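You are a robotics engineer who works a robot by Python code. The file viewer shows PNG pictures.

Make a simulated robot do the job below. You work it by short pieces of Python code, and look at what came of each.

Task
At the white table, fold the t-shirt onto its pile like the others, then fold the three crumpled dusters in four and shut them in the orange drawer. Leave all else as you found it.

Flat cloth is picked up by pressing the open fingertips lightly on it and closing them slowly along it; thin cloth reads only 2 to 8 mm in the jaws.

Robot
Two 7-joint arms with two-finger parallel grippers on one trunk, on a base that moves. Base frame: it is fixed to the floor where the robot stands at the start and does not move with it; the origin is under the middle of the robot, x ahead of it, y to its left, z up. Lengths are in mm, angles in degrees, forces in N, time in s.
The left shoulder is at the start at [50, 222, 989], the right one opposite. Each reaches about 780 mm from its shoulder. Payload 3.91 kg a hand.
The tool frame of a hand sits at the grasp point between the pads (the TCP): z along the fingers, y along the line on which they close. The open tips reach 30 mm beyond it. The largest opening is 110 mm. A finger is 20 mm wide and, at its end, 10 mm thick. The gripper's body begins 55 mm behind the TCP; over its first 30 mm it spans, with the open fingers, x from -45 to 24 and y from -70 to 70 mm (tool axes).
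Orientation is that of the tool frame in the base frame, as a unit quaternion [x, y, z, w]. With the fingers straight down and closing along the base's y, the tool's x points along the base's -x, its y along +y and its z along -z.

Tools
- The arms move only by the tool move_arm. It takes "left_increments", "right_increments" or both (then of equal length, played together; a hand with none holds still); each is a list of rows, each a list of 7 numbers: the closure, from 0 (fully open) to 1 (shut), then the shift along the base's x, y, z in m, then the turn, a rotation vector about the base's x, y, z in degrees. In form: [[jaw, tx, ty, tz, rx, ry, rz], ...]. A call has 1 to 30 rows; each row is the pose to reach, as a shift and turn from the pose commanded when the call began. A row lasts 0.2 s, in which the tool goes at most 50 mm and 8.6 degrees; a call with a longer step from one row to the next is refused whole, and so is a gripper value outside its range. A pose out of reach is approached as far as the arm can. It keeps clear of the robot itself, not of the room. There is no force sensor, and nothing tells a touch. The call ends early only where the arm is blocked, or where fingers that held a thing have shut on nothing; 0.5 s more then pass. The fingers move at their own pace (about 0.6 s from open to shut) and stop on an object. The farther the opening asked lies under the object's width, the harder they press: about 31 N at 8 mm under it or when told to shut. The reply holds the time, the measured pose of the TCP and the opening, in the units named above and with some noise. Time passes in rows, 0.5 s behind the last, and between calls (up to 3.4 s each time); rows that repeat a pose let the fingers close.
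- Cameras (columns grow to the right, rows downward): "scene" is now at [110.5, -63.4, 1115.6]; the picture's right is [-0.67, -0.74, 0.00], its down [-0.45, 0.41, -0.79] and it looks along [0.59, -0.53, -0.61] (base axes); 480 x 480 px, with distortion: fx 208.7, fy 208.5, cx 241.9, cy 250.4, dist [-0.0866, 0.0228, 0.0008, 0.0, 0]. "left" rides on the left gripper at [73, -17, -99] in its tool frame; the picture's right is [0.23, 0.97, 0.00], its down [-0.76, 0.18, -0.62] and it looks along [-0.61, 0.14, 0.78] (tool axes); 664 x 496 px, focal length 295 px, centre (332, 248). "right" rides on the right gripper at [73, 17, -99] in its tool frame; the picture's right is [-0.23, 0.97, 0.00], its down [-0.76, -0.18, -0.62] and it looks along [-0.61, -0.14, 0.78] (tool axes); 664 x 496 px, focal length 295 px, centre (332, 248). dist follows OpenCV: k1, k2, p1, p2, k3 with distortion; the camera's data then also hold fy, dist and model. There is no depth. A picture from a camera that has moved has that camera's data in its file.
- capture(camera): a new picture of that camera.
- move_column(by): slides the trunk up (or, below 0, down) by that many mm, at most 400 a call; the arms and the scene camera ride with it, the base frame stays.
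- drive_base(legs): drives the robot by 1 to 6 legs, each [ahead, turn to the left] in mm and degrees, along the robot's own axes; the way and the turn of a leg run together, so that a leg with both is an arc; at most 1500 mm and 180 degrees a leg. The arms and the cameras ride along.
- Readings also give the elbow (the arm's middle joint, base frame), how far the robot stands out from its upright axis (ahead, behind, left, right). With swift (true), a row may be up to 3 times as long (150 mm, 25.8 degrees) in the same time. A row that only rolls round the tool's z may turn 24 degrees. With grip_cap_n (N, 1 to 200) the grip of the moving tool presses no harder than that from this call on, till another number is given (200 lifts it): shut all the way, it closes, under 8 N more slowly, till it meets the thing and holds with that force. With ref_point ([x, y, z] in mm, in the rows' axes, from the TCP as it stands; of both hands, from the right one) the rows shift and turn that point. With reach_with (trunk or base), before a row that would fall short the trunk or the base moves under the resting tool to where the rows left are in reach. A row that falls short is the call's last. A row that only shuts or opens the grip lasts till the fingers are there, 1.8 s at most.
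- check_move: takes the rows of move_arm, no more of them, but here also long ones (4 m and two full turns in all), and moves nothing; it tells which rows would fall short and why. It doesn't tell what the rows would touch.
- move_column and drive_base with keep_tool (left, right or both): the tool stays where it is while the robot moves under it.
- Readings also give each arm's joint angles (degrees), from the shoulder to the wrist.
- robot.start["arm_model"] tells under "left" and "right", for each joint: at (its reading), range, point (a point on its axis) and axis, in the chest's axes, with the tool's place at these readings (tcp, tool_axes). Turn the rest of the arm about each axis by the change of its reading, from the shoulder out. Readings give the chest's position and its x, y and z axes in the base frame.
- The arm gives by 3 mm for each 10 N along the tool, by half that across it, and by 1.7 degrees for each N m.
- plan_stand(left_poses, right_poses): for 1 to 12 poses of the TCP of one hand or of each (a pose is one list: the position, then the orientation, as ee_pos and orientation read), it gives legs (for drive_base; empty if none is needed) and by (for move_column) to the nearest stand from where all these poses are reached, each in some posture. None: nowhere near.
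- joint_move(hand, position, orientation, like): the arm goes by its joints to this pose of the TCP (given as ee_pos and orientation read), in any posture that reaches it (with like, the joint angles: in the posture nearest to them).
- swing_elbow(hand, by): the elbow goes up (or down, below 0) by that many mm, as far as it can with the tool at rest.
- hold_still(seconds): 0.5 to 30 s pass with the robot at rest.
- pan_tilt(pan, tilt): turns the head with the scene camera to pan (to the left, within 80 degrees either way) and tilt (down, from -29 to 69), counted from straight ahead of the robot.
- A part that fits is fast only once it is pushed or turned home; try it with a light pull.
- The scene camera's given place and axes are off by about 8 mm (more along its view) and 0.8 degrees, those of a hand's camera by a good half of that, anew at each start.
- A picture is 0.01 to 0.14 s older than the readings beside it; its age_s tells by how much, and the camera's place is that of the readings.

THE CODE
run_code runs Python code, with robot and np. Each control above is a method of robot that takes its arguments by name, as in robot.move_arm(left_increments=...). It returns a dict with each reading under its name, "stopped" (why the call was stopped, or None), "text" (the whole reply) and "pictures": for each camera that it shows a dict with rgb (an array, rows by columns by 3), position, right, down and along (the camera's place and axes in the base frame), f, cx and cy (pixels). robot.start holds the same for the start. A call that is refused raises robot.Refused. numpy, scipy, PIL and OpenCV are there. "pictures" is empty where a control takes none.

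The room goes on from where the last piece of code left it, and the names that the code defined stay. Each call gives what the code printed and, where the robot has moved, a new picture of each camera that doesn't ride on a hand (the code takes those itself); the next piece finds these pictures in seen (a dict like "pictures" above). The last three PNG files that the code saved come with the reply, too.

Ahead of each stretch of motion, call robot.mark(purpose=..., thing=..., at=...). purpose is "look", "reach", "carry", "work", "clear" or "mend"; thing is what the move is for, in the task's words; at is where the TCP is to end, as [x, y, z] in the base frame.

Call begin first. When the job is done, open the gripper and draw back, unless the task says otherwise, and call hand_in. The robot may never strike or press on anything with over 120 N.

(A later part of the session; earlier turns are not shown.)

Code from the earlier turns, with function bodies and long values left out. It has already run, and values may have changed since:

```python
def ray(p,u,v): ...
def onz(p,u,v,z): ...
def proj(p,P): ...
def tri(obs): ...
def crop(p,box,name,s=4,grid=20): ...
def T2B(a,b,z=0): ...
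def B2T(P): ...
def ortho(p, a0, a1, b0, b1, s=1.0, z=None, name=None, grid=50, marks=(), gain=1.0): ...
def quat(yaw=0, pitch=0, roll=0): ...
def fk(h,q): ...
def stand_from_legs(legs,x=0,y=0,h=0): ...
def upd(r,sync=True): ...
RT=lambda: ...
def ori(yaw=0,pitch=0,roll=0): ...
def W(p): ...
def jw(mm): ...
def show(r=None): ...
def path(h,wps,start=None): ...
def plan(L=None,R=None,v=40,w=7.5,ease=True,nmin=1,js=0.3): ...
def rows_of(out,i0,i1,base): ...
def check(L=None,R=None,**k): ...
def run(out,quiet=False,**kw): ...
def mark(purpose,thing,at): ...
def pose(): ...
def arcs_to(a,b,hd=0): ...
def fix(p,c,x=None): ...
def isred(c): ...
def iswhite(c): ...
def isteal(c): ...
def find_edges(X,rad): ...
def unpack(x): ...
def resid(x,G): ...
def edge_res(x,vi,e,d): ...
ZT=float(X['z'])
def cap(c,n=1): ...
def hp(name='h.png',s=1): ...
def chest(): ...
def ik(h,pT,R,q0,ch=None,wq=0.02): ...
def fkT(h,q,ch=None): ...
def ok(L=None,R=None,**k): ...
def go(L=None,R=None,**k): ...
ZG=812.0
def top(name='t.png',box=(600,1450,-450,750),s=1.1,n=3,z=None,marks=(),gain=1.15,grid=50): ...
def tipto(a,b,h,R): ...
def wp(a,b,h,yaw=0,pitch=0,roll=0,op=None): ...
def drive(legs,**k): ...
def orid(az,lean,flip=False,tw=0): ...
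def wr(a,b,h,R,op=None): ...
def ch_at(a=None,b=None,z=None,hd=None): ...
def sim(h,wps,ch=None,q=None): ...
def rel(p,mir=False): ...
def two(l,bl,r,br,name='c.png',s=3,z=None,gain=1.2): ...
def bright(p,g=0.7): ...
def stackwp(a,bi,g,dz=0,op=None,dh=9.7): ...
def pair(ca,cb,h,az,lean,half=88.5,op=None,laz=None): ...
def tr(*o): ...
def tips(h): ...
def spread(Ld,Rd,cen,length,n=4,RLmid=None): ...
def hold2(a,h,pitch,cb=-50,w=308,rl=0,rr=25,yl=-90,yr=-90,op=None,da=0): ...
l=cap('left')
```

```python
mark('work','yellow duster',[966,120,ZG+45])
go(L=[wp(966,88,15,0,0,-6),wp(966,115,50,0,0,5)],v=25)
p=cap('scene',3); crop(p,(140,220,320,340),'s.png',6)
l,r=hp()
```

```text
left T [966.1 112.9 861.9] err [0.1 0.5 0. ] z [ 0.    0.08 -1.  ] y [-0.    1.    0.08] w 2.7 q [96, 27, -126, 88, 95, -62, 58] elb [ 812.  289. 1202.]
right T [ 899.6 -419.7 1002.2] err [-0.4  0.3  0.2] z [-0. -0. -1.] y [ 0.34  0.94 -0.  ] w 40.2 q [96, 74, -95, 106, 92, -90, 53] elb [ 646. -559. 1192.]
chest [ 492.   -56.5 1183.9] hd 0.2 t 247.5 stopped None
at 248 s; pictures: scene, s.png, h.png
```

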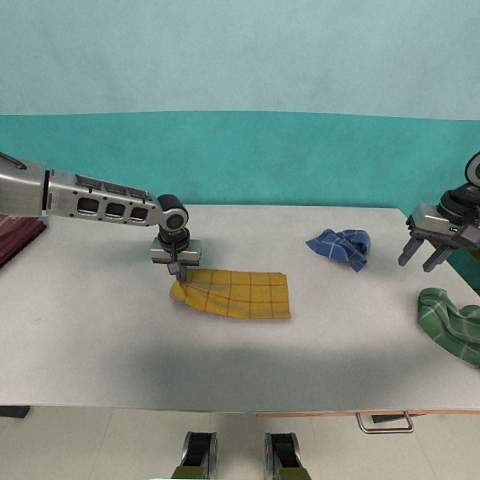

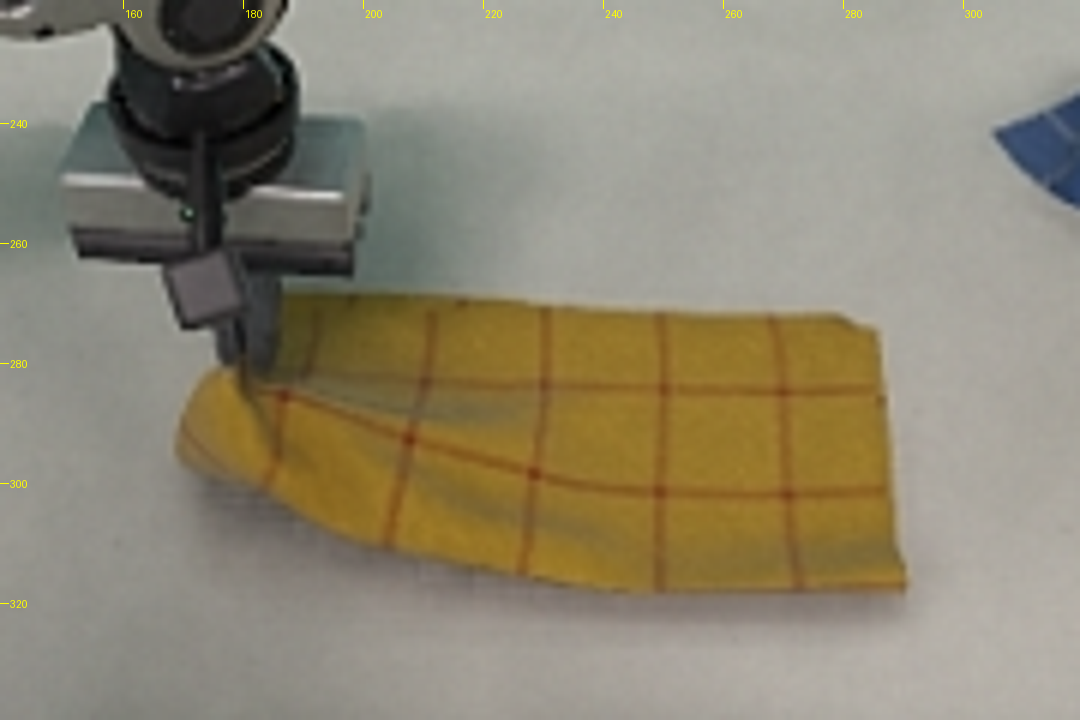

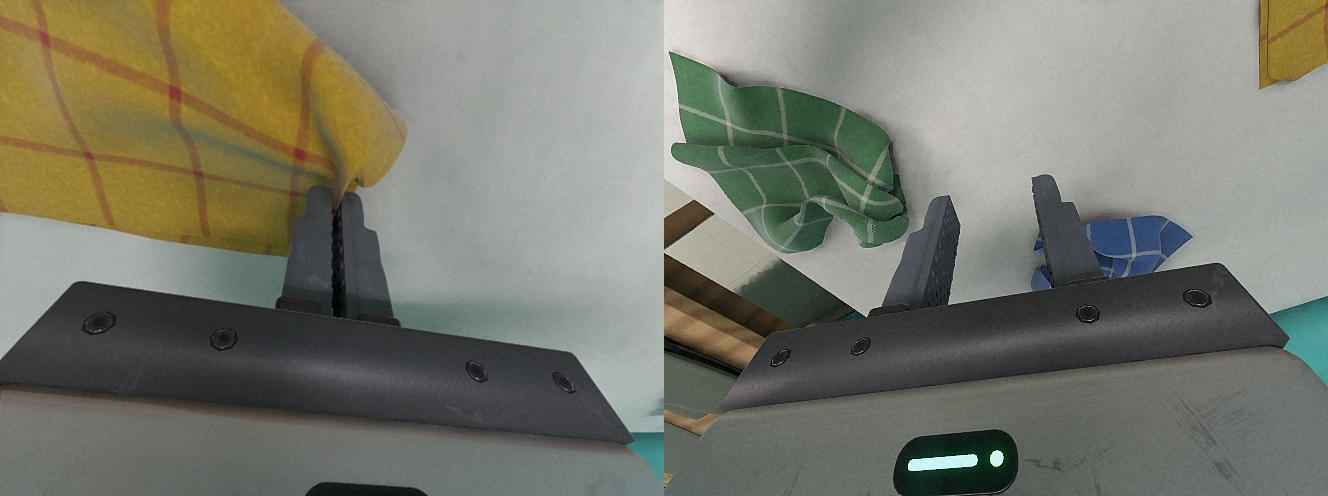

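```python
l=cap('left',3); crop(bright(l,1.4),(0,0,460,300),'c.png',2.6)
p=top(box=(820,1120,-260,220),s=2.4,n=5,gain=1.3,grid=20)
r=cap('right',3); crop(bright(r,1.3),(560,0,664,110),'s.png',6)
```

```text
at 248 s; pictures: c.png, t.png, s.png
```

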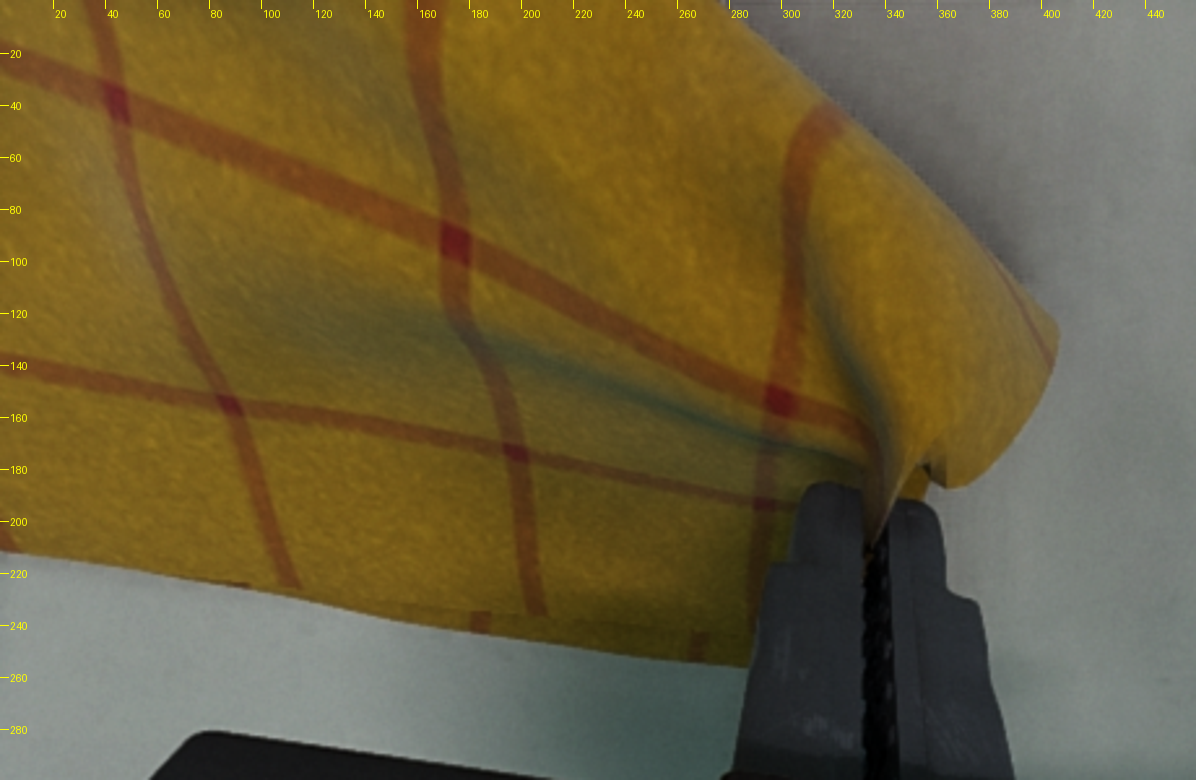

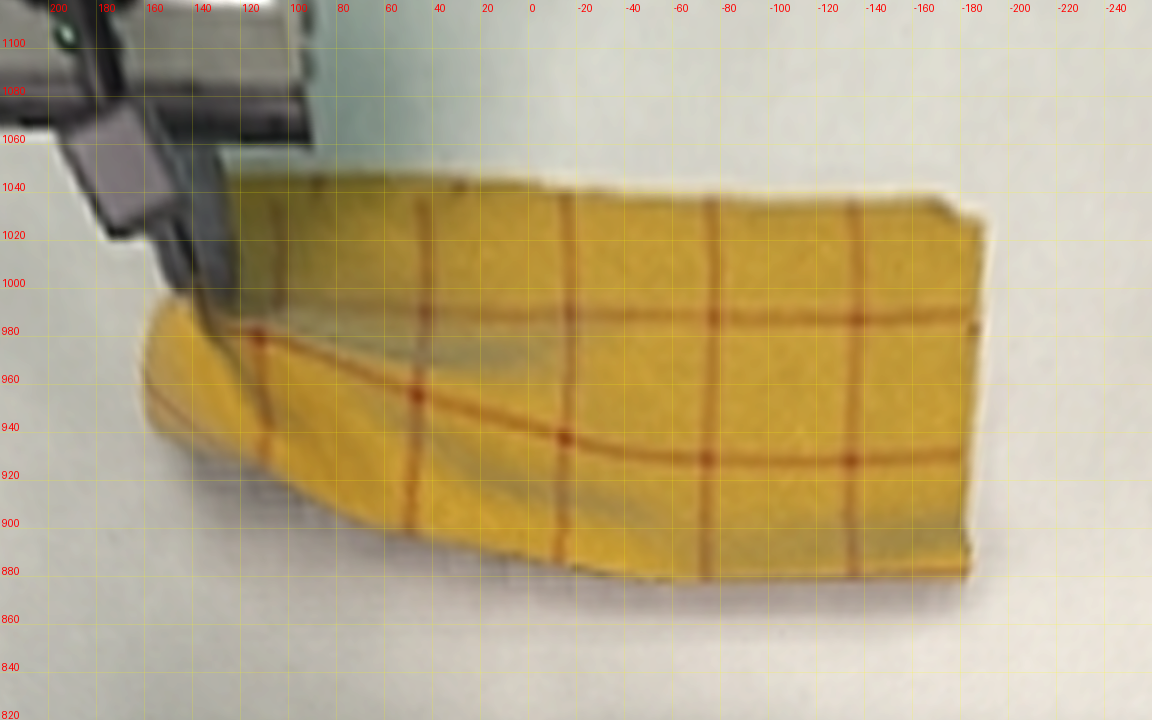

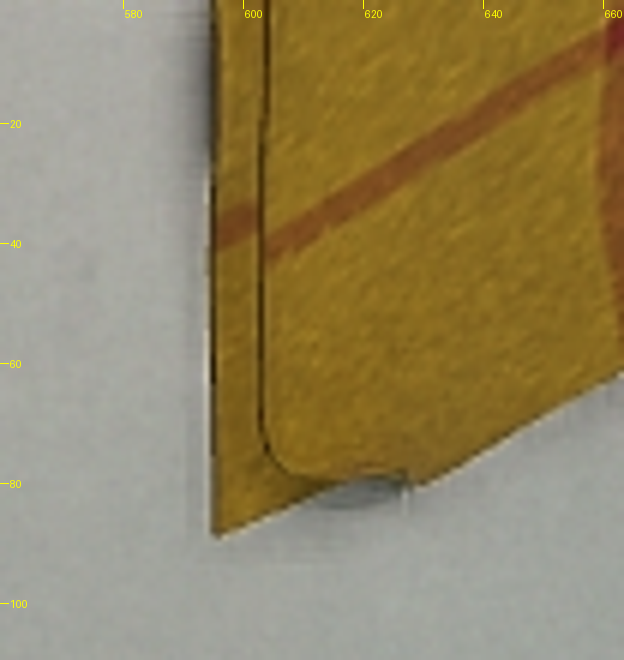

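```python
for uv in [(356,183),(353,191),(268,254),(184,242),(288,256),(206,236),(112,226),(87,225)]: print(uv,B2T(onz(l,*uv,ZT+1)).round())
for uv in [(595,89),(603,75),(595,10),(603,10)]: print(uv,B2T(onz(r,*uv,ZT+1)).round())
```

```text
(356, 183) [976. 138. 783.]
(353, 191) [982. 138. 783.]
(268, 254) [1046.   88.  783.]
(184, 242) [1044.   28.  783.]
(288, 256) [1046.  103.  783.]
(206, 236) [1036.   44.  783.]
(112, 226) [1038.  -16.  783.]
(87, 225) [1040.  -31.  783.]
(595, 89) [1023. -196.  783.]
(603, 75) [1014. -189.  783.]
(595, 10) [ 955. -191.  783.]
(603, 10) [ 959. -186.  783.]
at 248 s; pictures: none, as the robot has not moved
```

```python
mark('mend','yellow duster',[972,117,ZG+8])
go(L=[wp(970,118,22,0,0,0),wp(973,117,6,0,0,-2)],v=20)
go(L=[wp(973,117,9,0,0,-2,50)],js=0.25)
l=cap('left',2); ortho(l,880,1080,0,200,4.5,name='c.png',grid=20,gain=1.3)
p=top(box=(820,1120,-260,220),s=2.4,n=3,gain=1.3,grid=20)
```

```text
left T [973.5 118.2 818. ] err [0.5 0.2 0. ] z [-0.   -0.03 -1.  ] y [ 0.    1.   -0.03] w 2.7 q [89, 30, -123, 82, 96, -55, 50] elb [ 807.  299. 1167.]
right T [ 899.5 -419.8 1002. ] err [-0.5  0.2  0. ] z [-0. -0. -1.] y [ 0.34  0.94 -0.  ] w 40.2 q [95, 74, -95, 106, 92, -90, 53] elb [ 646. -559. 1192.]
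chest [ 492.1  -56.6 1183.9] hd 0.2 t 248.8 stopped None
left T [973.1 118.1 821. ] err [0.1 0.1 0. ] z [-0.   -0.03 -1.  ] y [ 0.    1.   -0.03] w 49.5 q [89, 30, -123, 82, 96, -55, 50] elb [ 807.  300. 1168.]
right T [ 899.5 -419.8 1002. ] err [-0.5  0.2  0. ] z [-0. -0. -1.] y [ 0.34  0.94 -0.  ] w 40.2 q [95, 74, -95, 106, 92, -90, 53] elb [ 646. -559. 1192.]
chest [ 492.1  -56.6 1183.9] hd 0.2 t 249.5 stopped None
at 250 s; pictures: scene, c.png, t.png
```

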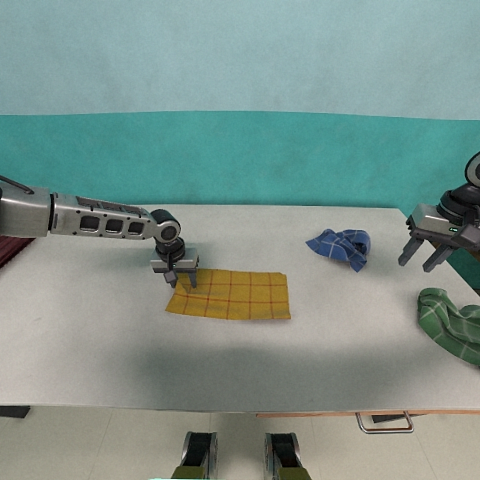

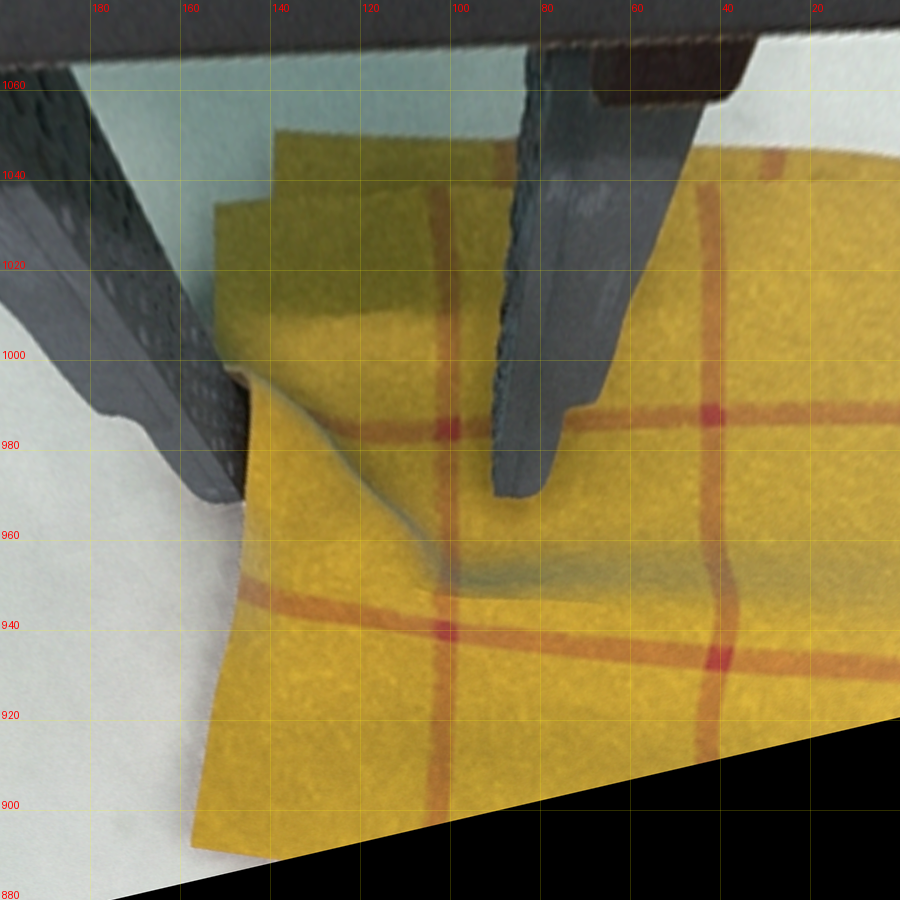

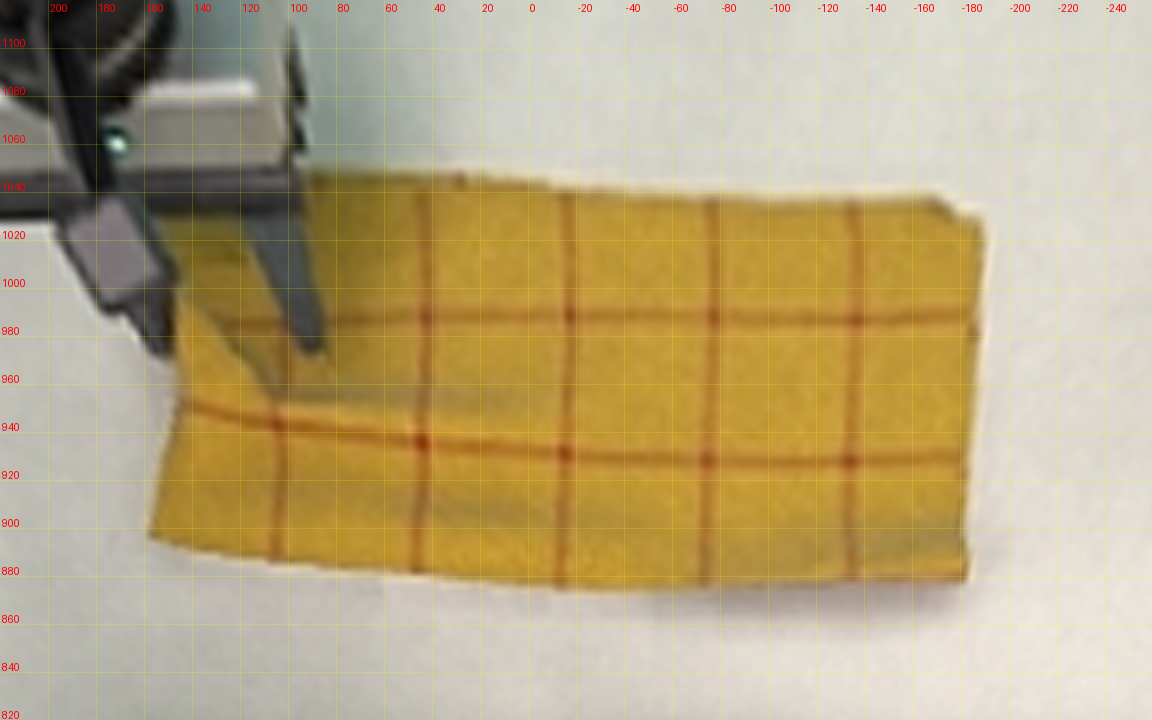

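```python
l=cap('left',3); crop(bright(l,1.3),(0,0,520,340),'c.png',2.4)
p=cap('scene',5); crop(bright(p,1.3),(150,250,310,335),'s.png',7)
```

```text
at 250 s; pictures: c.png, s.png
```

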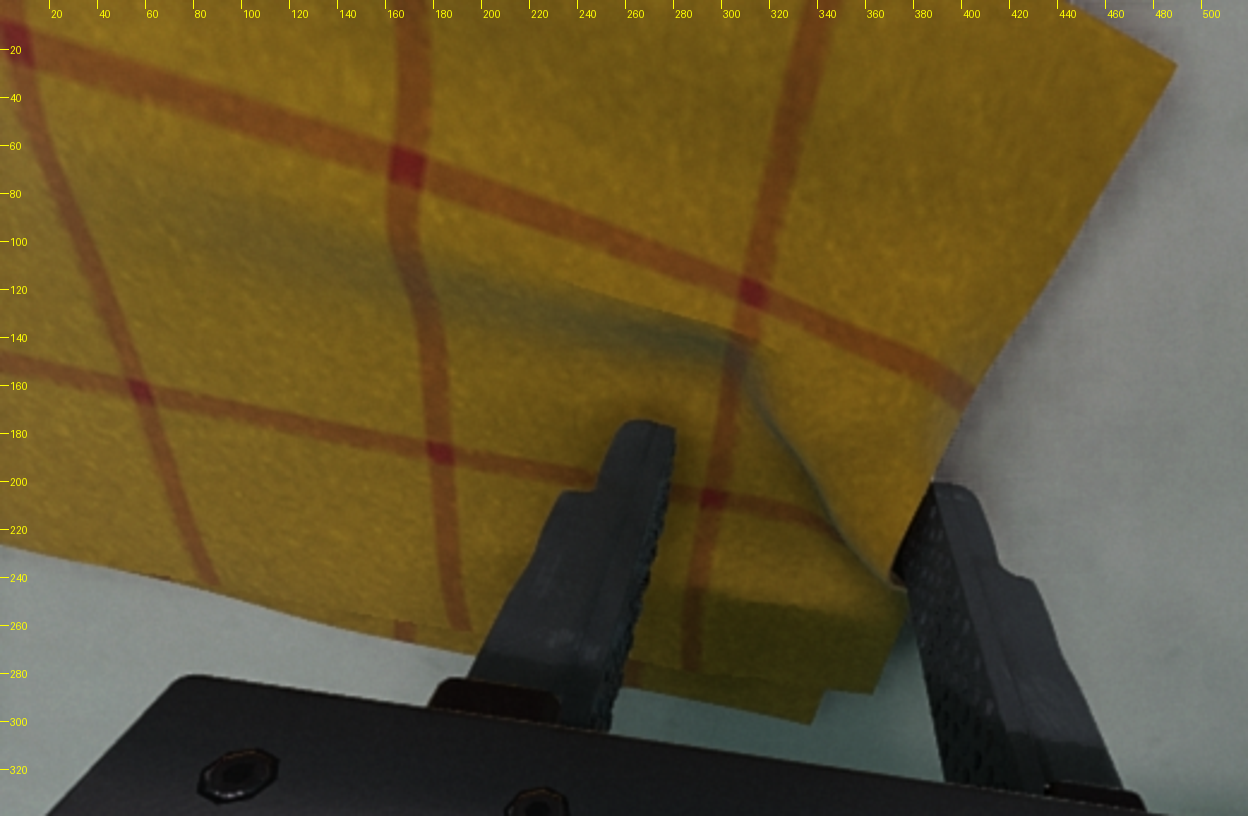

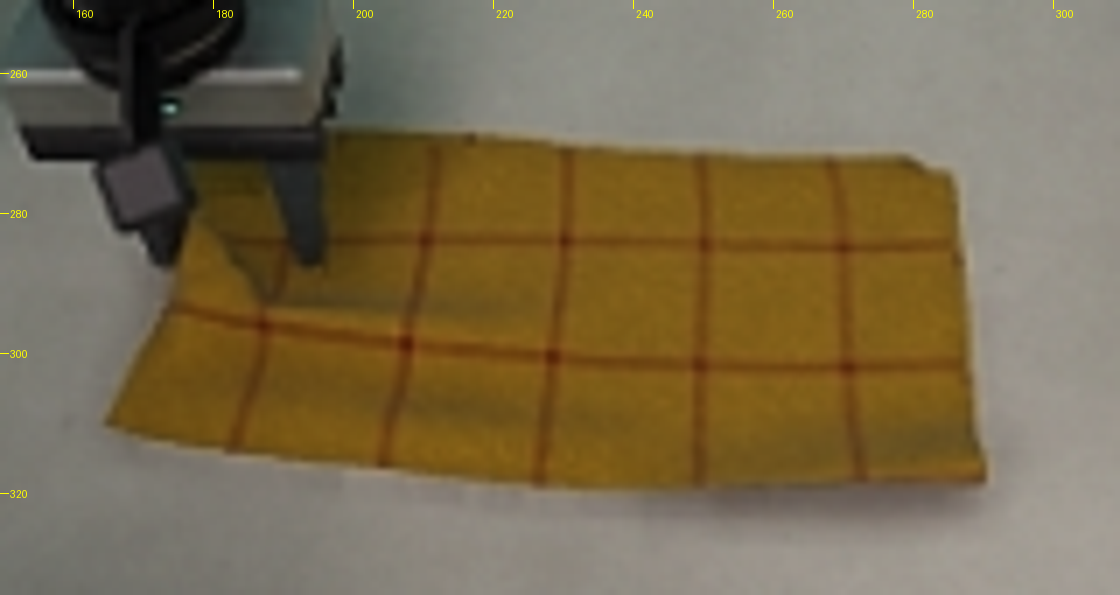

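```python
mark('mend','yellow duster',[1033,138,ZG+5])
go(L=[wp(980,135,22,0,0,2),wp(1012,156,16,0,0,8),wp(1015,156,4.2,0,0,8)],v=[22,25,8])
go(L=[wp(1032,140,4.2,0,0,8)],v=7,ease=False)
l=cap('left',2); ortho(l,900,1100,0,200,4.5,name='c.png',grid=20,gain=1.3)
p=top(box=(820,1120,-260,220),s=2.4,n=3,gain=1.3,grid=20)
```

```text
left T [1014.9  151.9  817.1] err [-0.1  0.1  1.2] z [-0.    0.14 -0.99] y [-0.    0.99  0.14] w 49.5 q [87, 24, -124, 68, 95, -62, 44] elb [ 819.  272. 1159.]
right T [ 899.3 -419.9 1002.1] err [-0.7  0.1  0.1] z [ 0.  0. -1.] y [0.34 0.94 0.  ] w 40.2 q [95, 74, -95, 106, 92, -90, 53] elb [ 646. -559. 1192.]
chest [ 491.8  -56.7 1184. ] hd 0.2 t 251.0 stopped None
left T [1031.9  135.8  817. ] err [-0.1 -0.   1.1] z [-0.    0.13 -0.99] y [-0.    0.99  0.13] w 49.5 q [85, 20, -122, 61, 97, -64, 42] elb [ 826.  250. 1150.]
right T [ 899.4 -419.8 1002.1] err [-0.6  0.2  0.1] z [-0. -0. -1.] y [ 0.34  0.94 -0.  ] w 40.2 q [95, 74, -95, 106, 92, -90, 53] elb [ 646. -559. 1192.]
chest [ 491.8  -56.5 1183.9] hd 0.2 t 252.3 stopped None
at 252 s; pictures: scene, c.png, t.png
```

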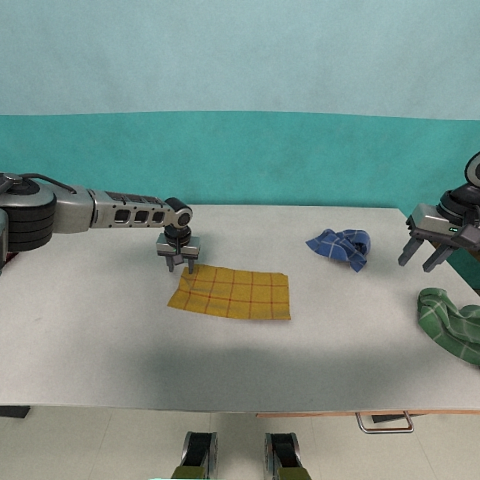

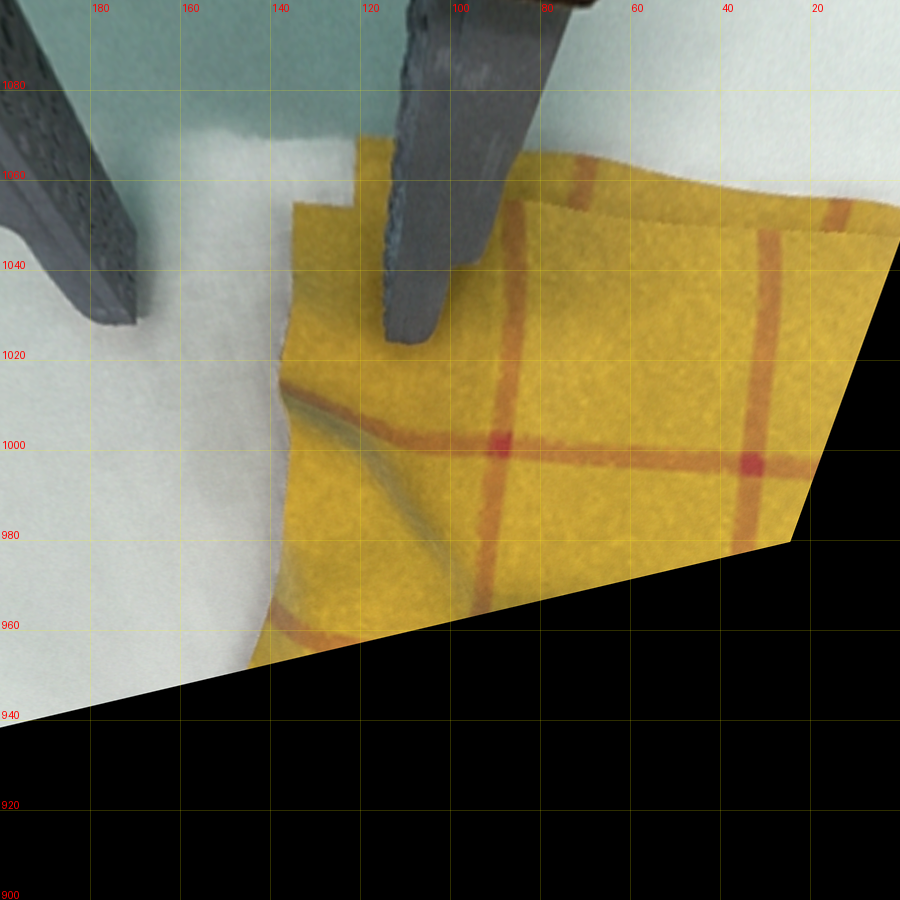

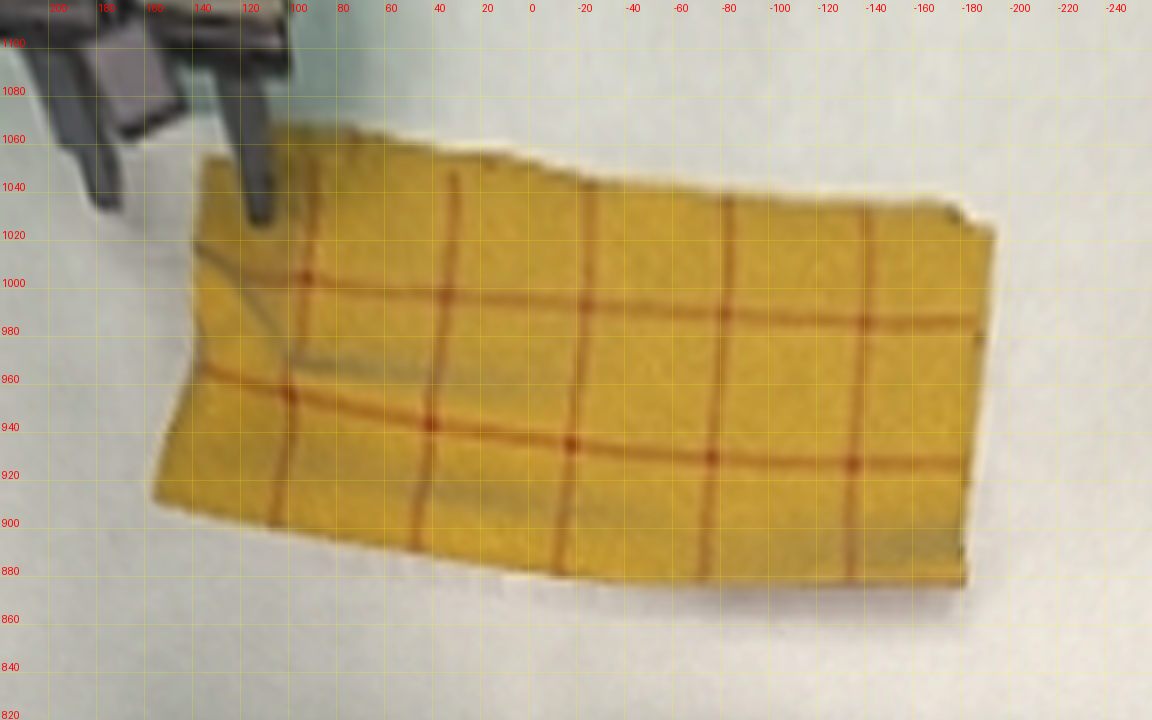

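```python
mark('mend','yellow duster',[1047,102,ZG+8])
go(L=[wp(1032,129,-1.5,0,0,-4,28),wp(1032,116,-1.2,0,0,-8,0)],js=[0.08,0.06][1],w=4,ease=False)
l=cap('left',2); crop(bright(l,1.3),(150,50,520,340),'c.png',3)
```

```text
left T [1032.5  120.6  812. ] err [0.5 0.5 1.5] z [ 0.   -0.14 -0.99] y [-0.    0.99 -0.14] w 2.0 q [82, 26, -114, 61, 105, -57, 32] elb [ 813.  279. 1134.]
right T [ 899.2 -419.9 1002.1] err [-0.8  0.1  0.1] z [-0. -0. -1.] y [ 0.34  0.94 -0.  ] w 40.2 q [96, 74, -95, 106, 92, -90, 53] elb [ 646. -559. 1191.]
chest [ 491.7  -56.6 1182.7] hd 0.2 t 254.1 stopped None
at 254 s; pictures: scene, c.png
```

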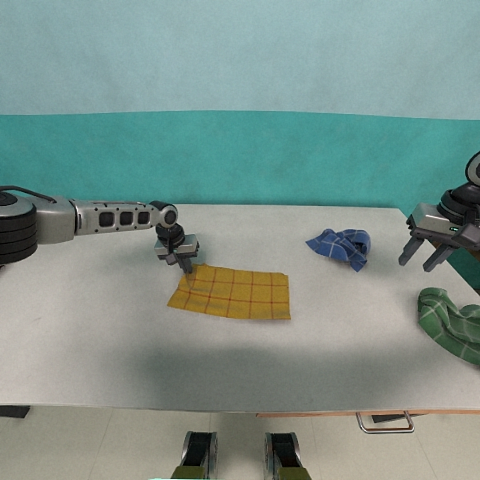

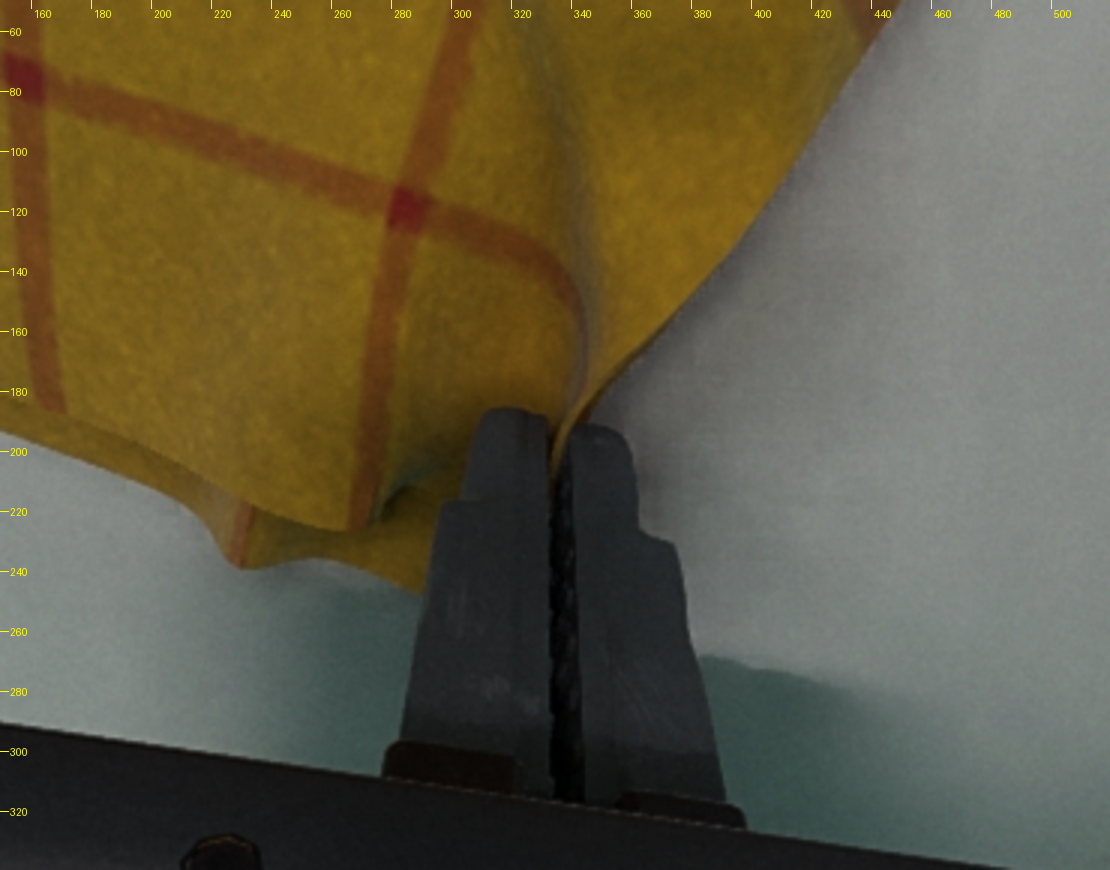

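```python
go(L=[wp(1033,117,16,0,0,-6),wp(1049,108,16,0,0,-6)],v=12,ease=False)
l=cap('left',2); ortho(l,920,1120,-20,180,4.5,name='c.png',grid=20,gain=1.3)
p=top(box=(820,1120,-260,220),s=2.4,n=3,gain=1.3,grid=20)
```

```text
left T [1049.3  111.2  828.1] err [0.3 0.1 0.3] z [ 0.   -0.11 -0.99] y [-0.    0.99 -0.11] w 2.0 q [84, 22, -116, 56, 107, -60, 31] elb [ 822.  260. 1142.]
right T [ 899.7 -420.  1002. ] err [-0.3  0.   0. ] z [-0. -0. -1.] y [ 0.34  0.94 -0.  ] w 40.2 q [96, 74, -95, 106, 92, -90, 53] elb [ 646. -559. 1190.]
chest [ 492.1  -56.7 1181.9] hd 0.2 t 255.2 stopped None
at 256 s; pictures: scene, c.png, t.png
```

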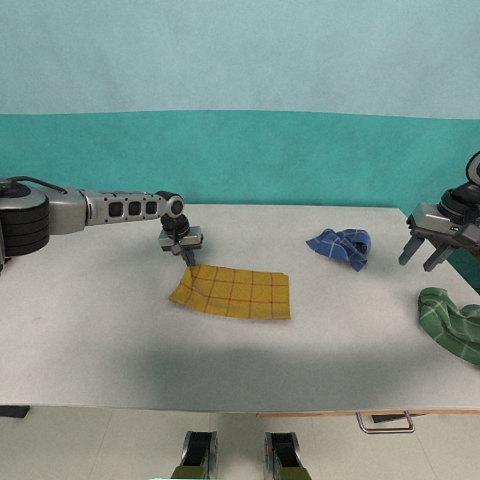

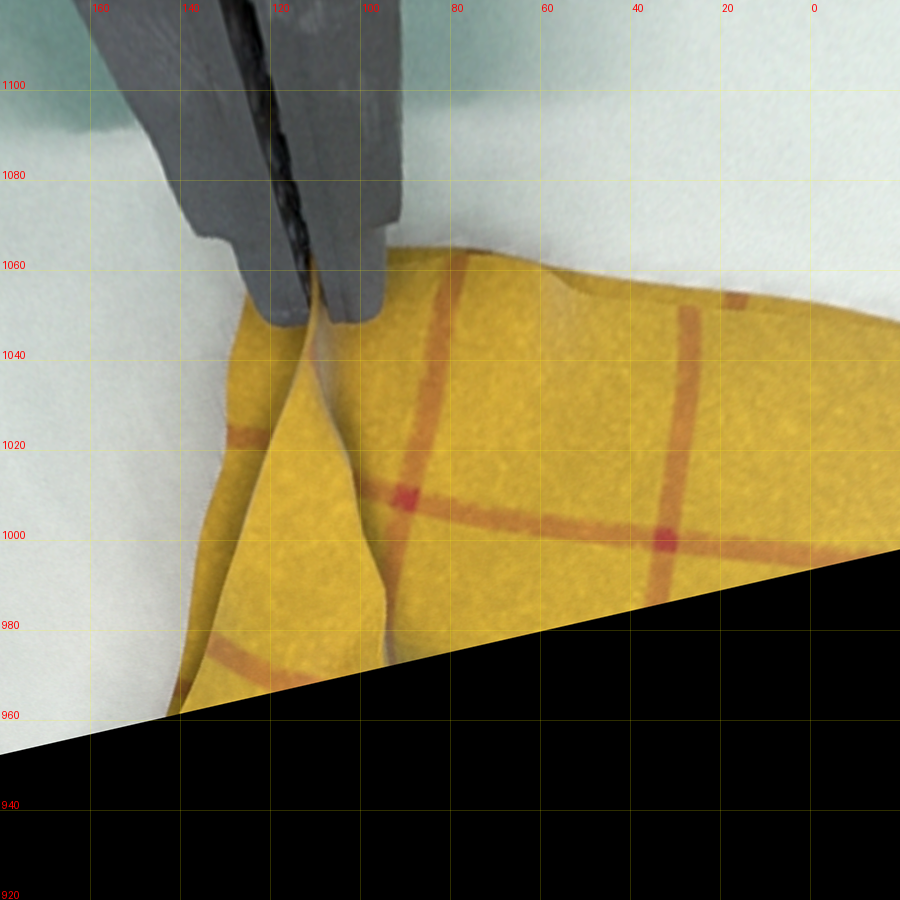

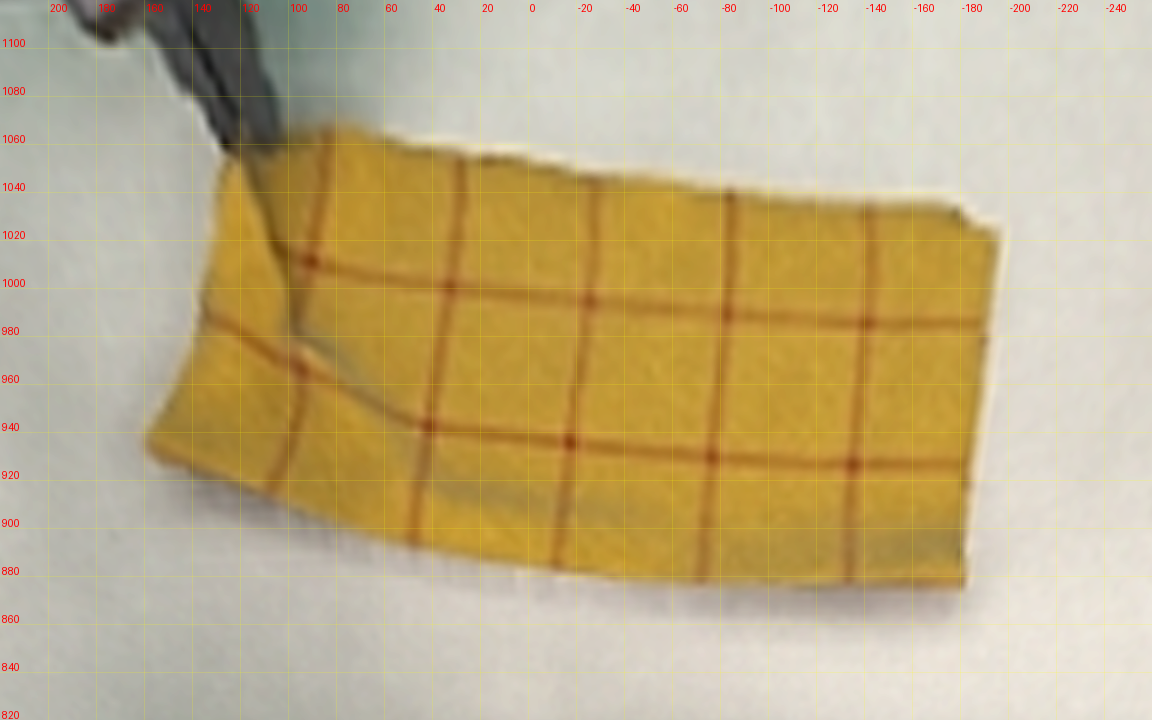

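```python
go(L=[wp(1046,112,46,0,0,-14)],v=12,ease=False)
l=cap('left',2); crop(bright(l,1.3),(0,0,520,340),'c.png',2.2)
p=cap('scene',5); crop(bright(p,1.3),(150,240,310,335),'s.png',7)
```

```text
left T [1045.7  119.7  857.9] err [-0.3  0.5  0.8] z [ 0.01 -0.24 -0.97] y [ 0.    0.97 -0.24] w 2.0 q [85, 29, -111, 62, 111, -60, 27] elb [ 809.  293. 1150.]
right T [ 899.5 -419.9 1001.9] err [-0.5  0.1 -0.1] z [-0. -0. -1.] y [ 0.34  0.94 -0.  ] w 40.2 q [96, 74, -95, 106, 92, -90, 53] elb [ 646. -559. 1190.]
chest [ 492.1  -56.6 1181.9] hd 0.2 t 256.7 stopped None
at 257 s; pictures: scene, c.png, s.png
```

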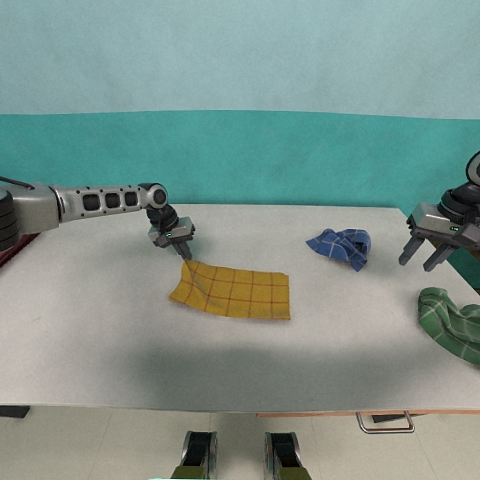

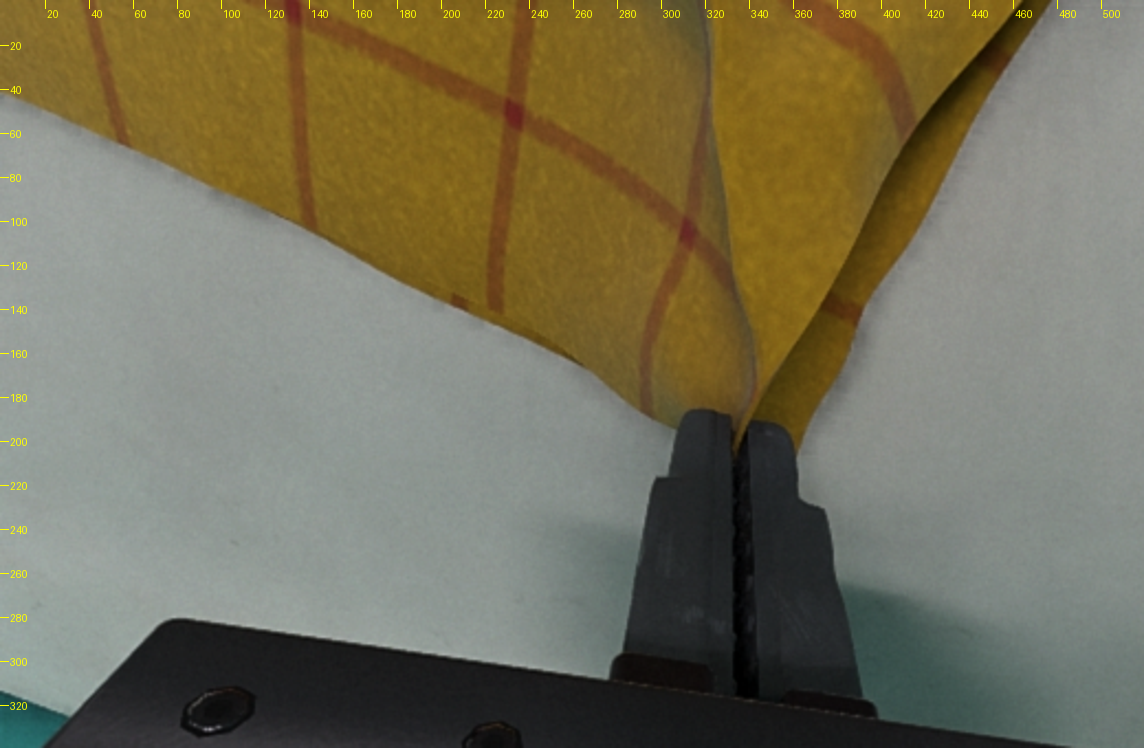

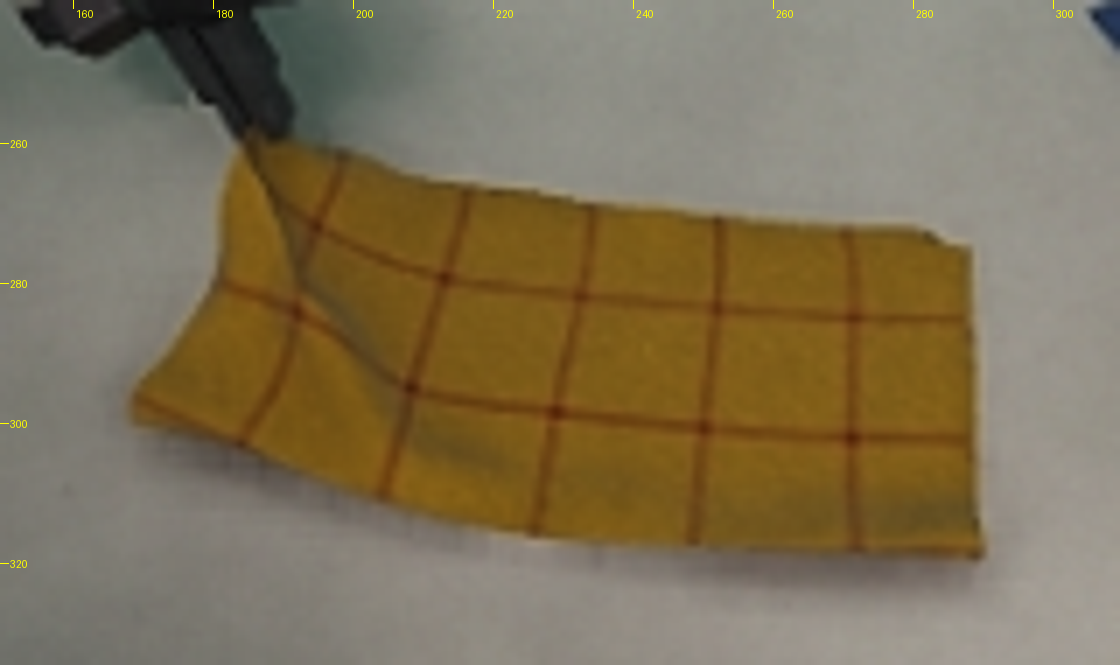

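```python
go(L=[wp(1047,120,22,0,0,-14),wp(1046,123,5,0,0,-14)],v=14,ease=False)
mark('reach','yellow duster',[990,112,ZG+40])
go(L=[wp(1046,130,8,0,0,-10,34),wp(1040,130,32,0,0,-5,40),wp(1000,118,42,0,-0,0,40)],v=22,js=0.2)
```

```text
left T [1046.1  130.8  815.6] err [ 0.1  0.6 -0.5] z [ 0.   -0.24 -0.97] y [-0.    0.97 -0.24] w 2.0 q [79, 27, -109, 56, 110, -58, 22] elb [ 808.  286. 1123.]
right T [ 899.6 -419.9 1001.9] err [-0.4  0.1 -0.1] z [-0. -0. -1.] y [ 0.34  0.94 -0.  ] w 40.2 q [96, 74, -95, 106, 92, -90, 53] elb [ 646. -559. 1190.]
chest [ 492.1  -56.6 1181.9] hd 0.2 t 257.8 stopped None
left T [1000.1  118.5  853.7] err [ 0.1  0.5 -0.3] z [ 0.01  0.   -1.  ] y [0. 1. 0.] w 41.0 q [92, 28, -122, 78, 99, -60, 47] elb [ 812.  289. 1183.]
right T [ 899.5 -419.9 1001.9] err [-0.5  0.1 -0.1] z [-0. -0. -1.] y [ 0.34  0.94 -0.  ] w 40.2 q [95, 74, -95, 106, 92, -90, 53] elb [ 646. -559. 1193.]
chest [ 492.   -56.7 1185.1] hd 0.2 t 259.4 stopped None
at 259 s; pictures: scene
```

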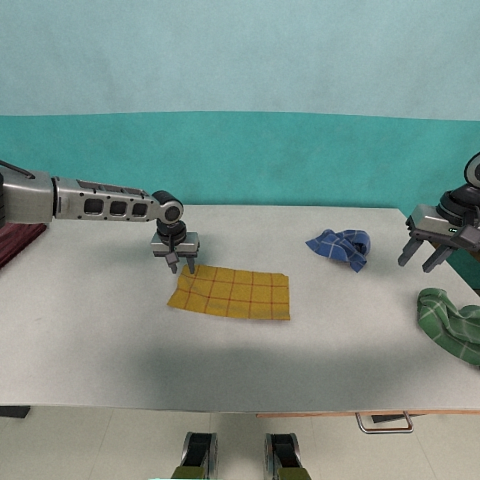

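```python
l=cap('left',2); ortho(l,900,1100,-20,180,4.5,name='c.png',grid=20,gain=1.3)
p=top(box=(820,1120,-260,220),s=2.4,n=3,gain=1.3,grid=20)
```

```text
at 259 s; pictures: c.png, t.png
```

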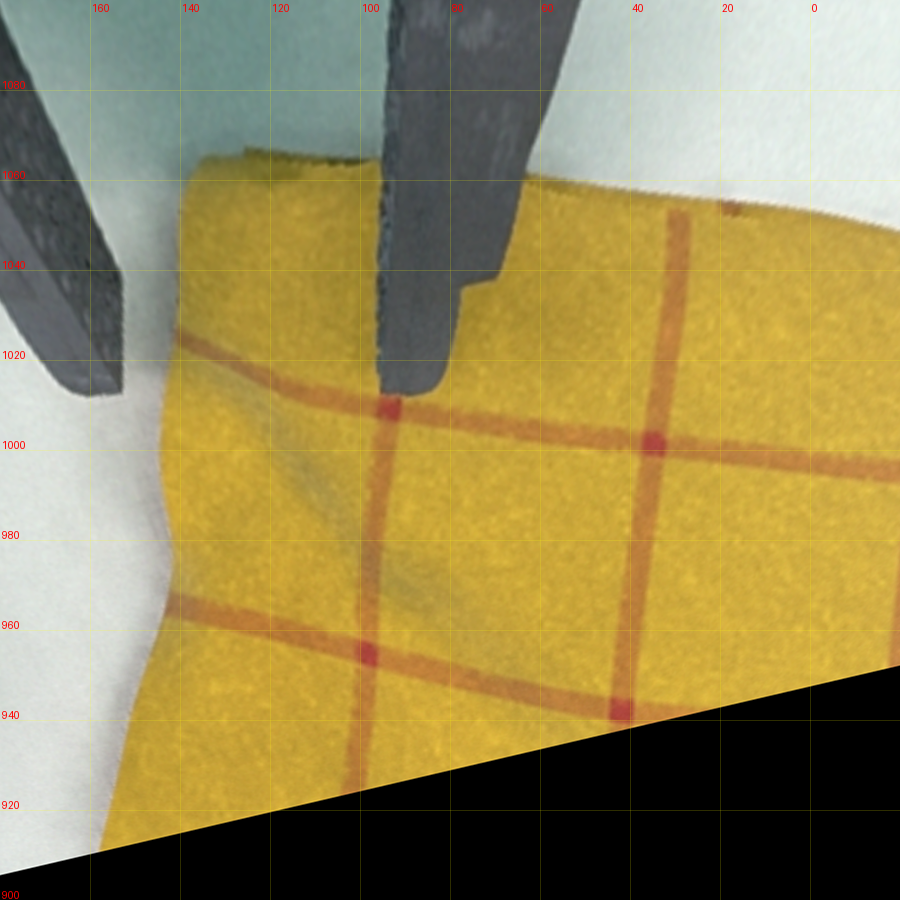

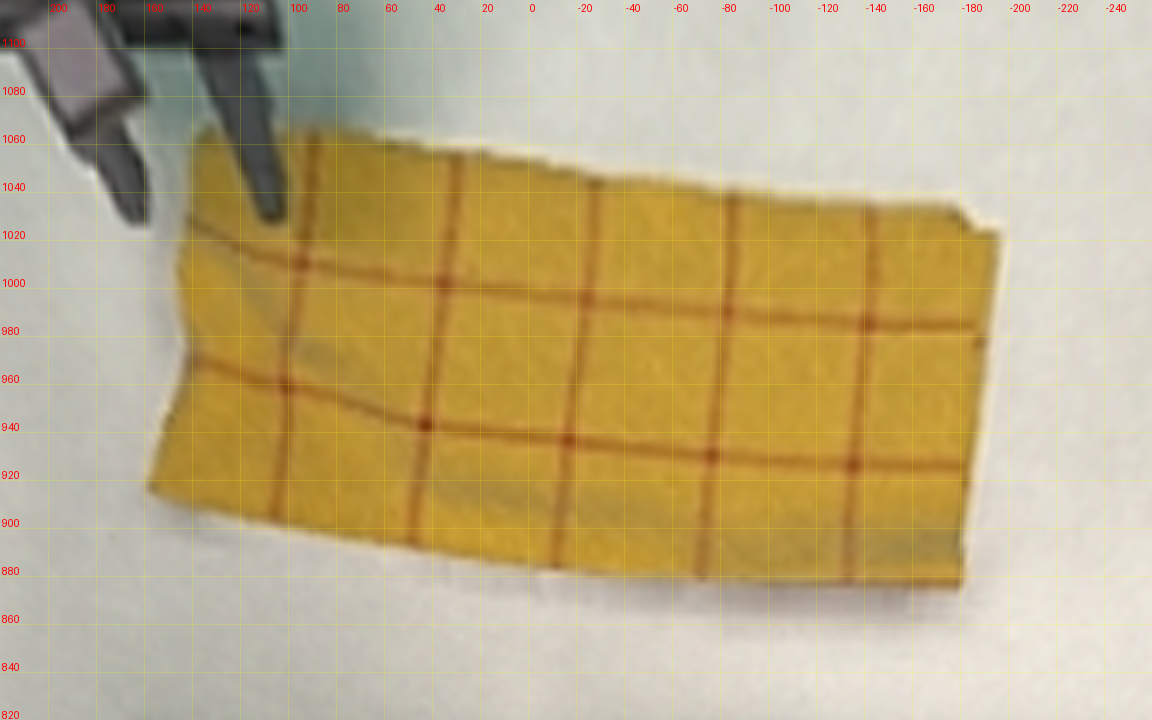

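```python
mark('reach','yellow duster',[985,102,ZG-3])
go(L=[wp(985,102,12,-10,0,0,38),wp(985,102,-2.8,-10,0,0,38)],v=[22,8])
go(L=[wp(985,102,-2.8,-10,0,0,0)],js=0.045,ease=False)
l=cap('left',2); crop(bright(l,1.3),(150,20,520,340),'c.png',3)
```

```text
left T [985.3 101.8 812.3] err [ 0.3 -0.2  3.1] z [-0.    0.01 -1.  ] y [0.17 0.98 0.01] w 38.2 q [86, 25, -122, 76, 95, -57, 41] elb [ 817.  276. 1157.]
right T [ 899.  -419.9 1002.4] err [-1.   0.1  0.4] z [ 0.  0. -1.] y [0.34 0.94 0.  ] w 40.2 q [95, 74, -95, 106, 92, -90, 53] elb [ 646. -559. 1193.]
chest [ 491.2  -56.7 1185.3] hd 0.2 t 260.6 stopped None
left T [985.6 101.1 812.6] err [ 0.6 -0.9  3.4] z [ 0.01 -0.01 -1.  ] y [ 0.17  0.99 -0.  ] w 2.0 q [86, 25, -122, 77, 95, -57, 41] elb [ 816.  278. 1158.]
right T [ 899.2 -420.1 1002.1] err [-0.8 -0.1  0.1] z [-0. -0. -1.] y [ 0.34  0.94 -0.  ] w 40.2 q [95, 74, -95, 106, 92, -90, 53] elb [ 646. -559. 1193.]
chest [ 491.6  -56.7 1185.1] hd 0.2 t 263.9 stopped None
at 264 s; pictures: scene, c.png
```

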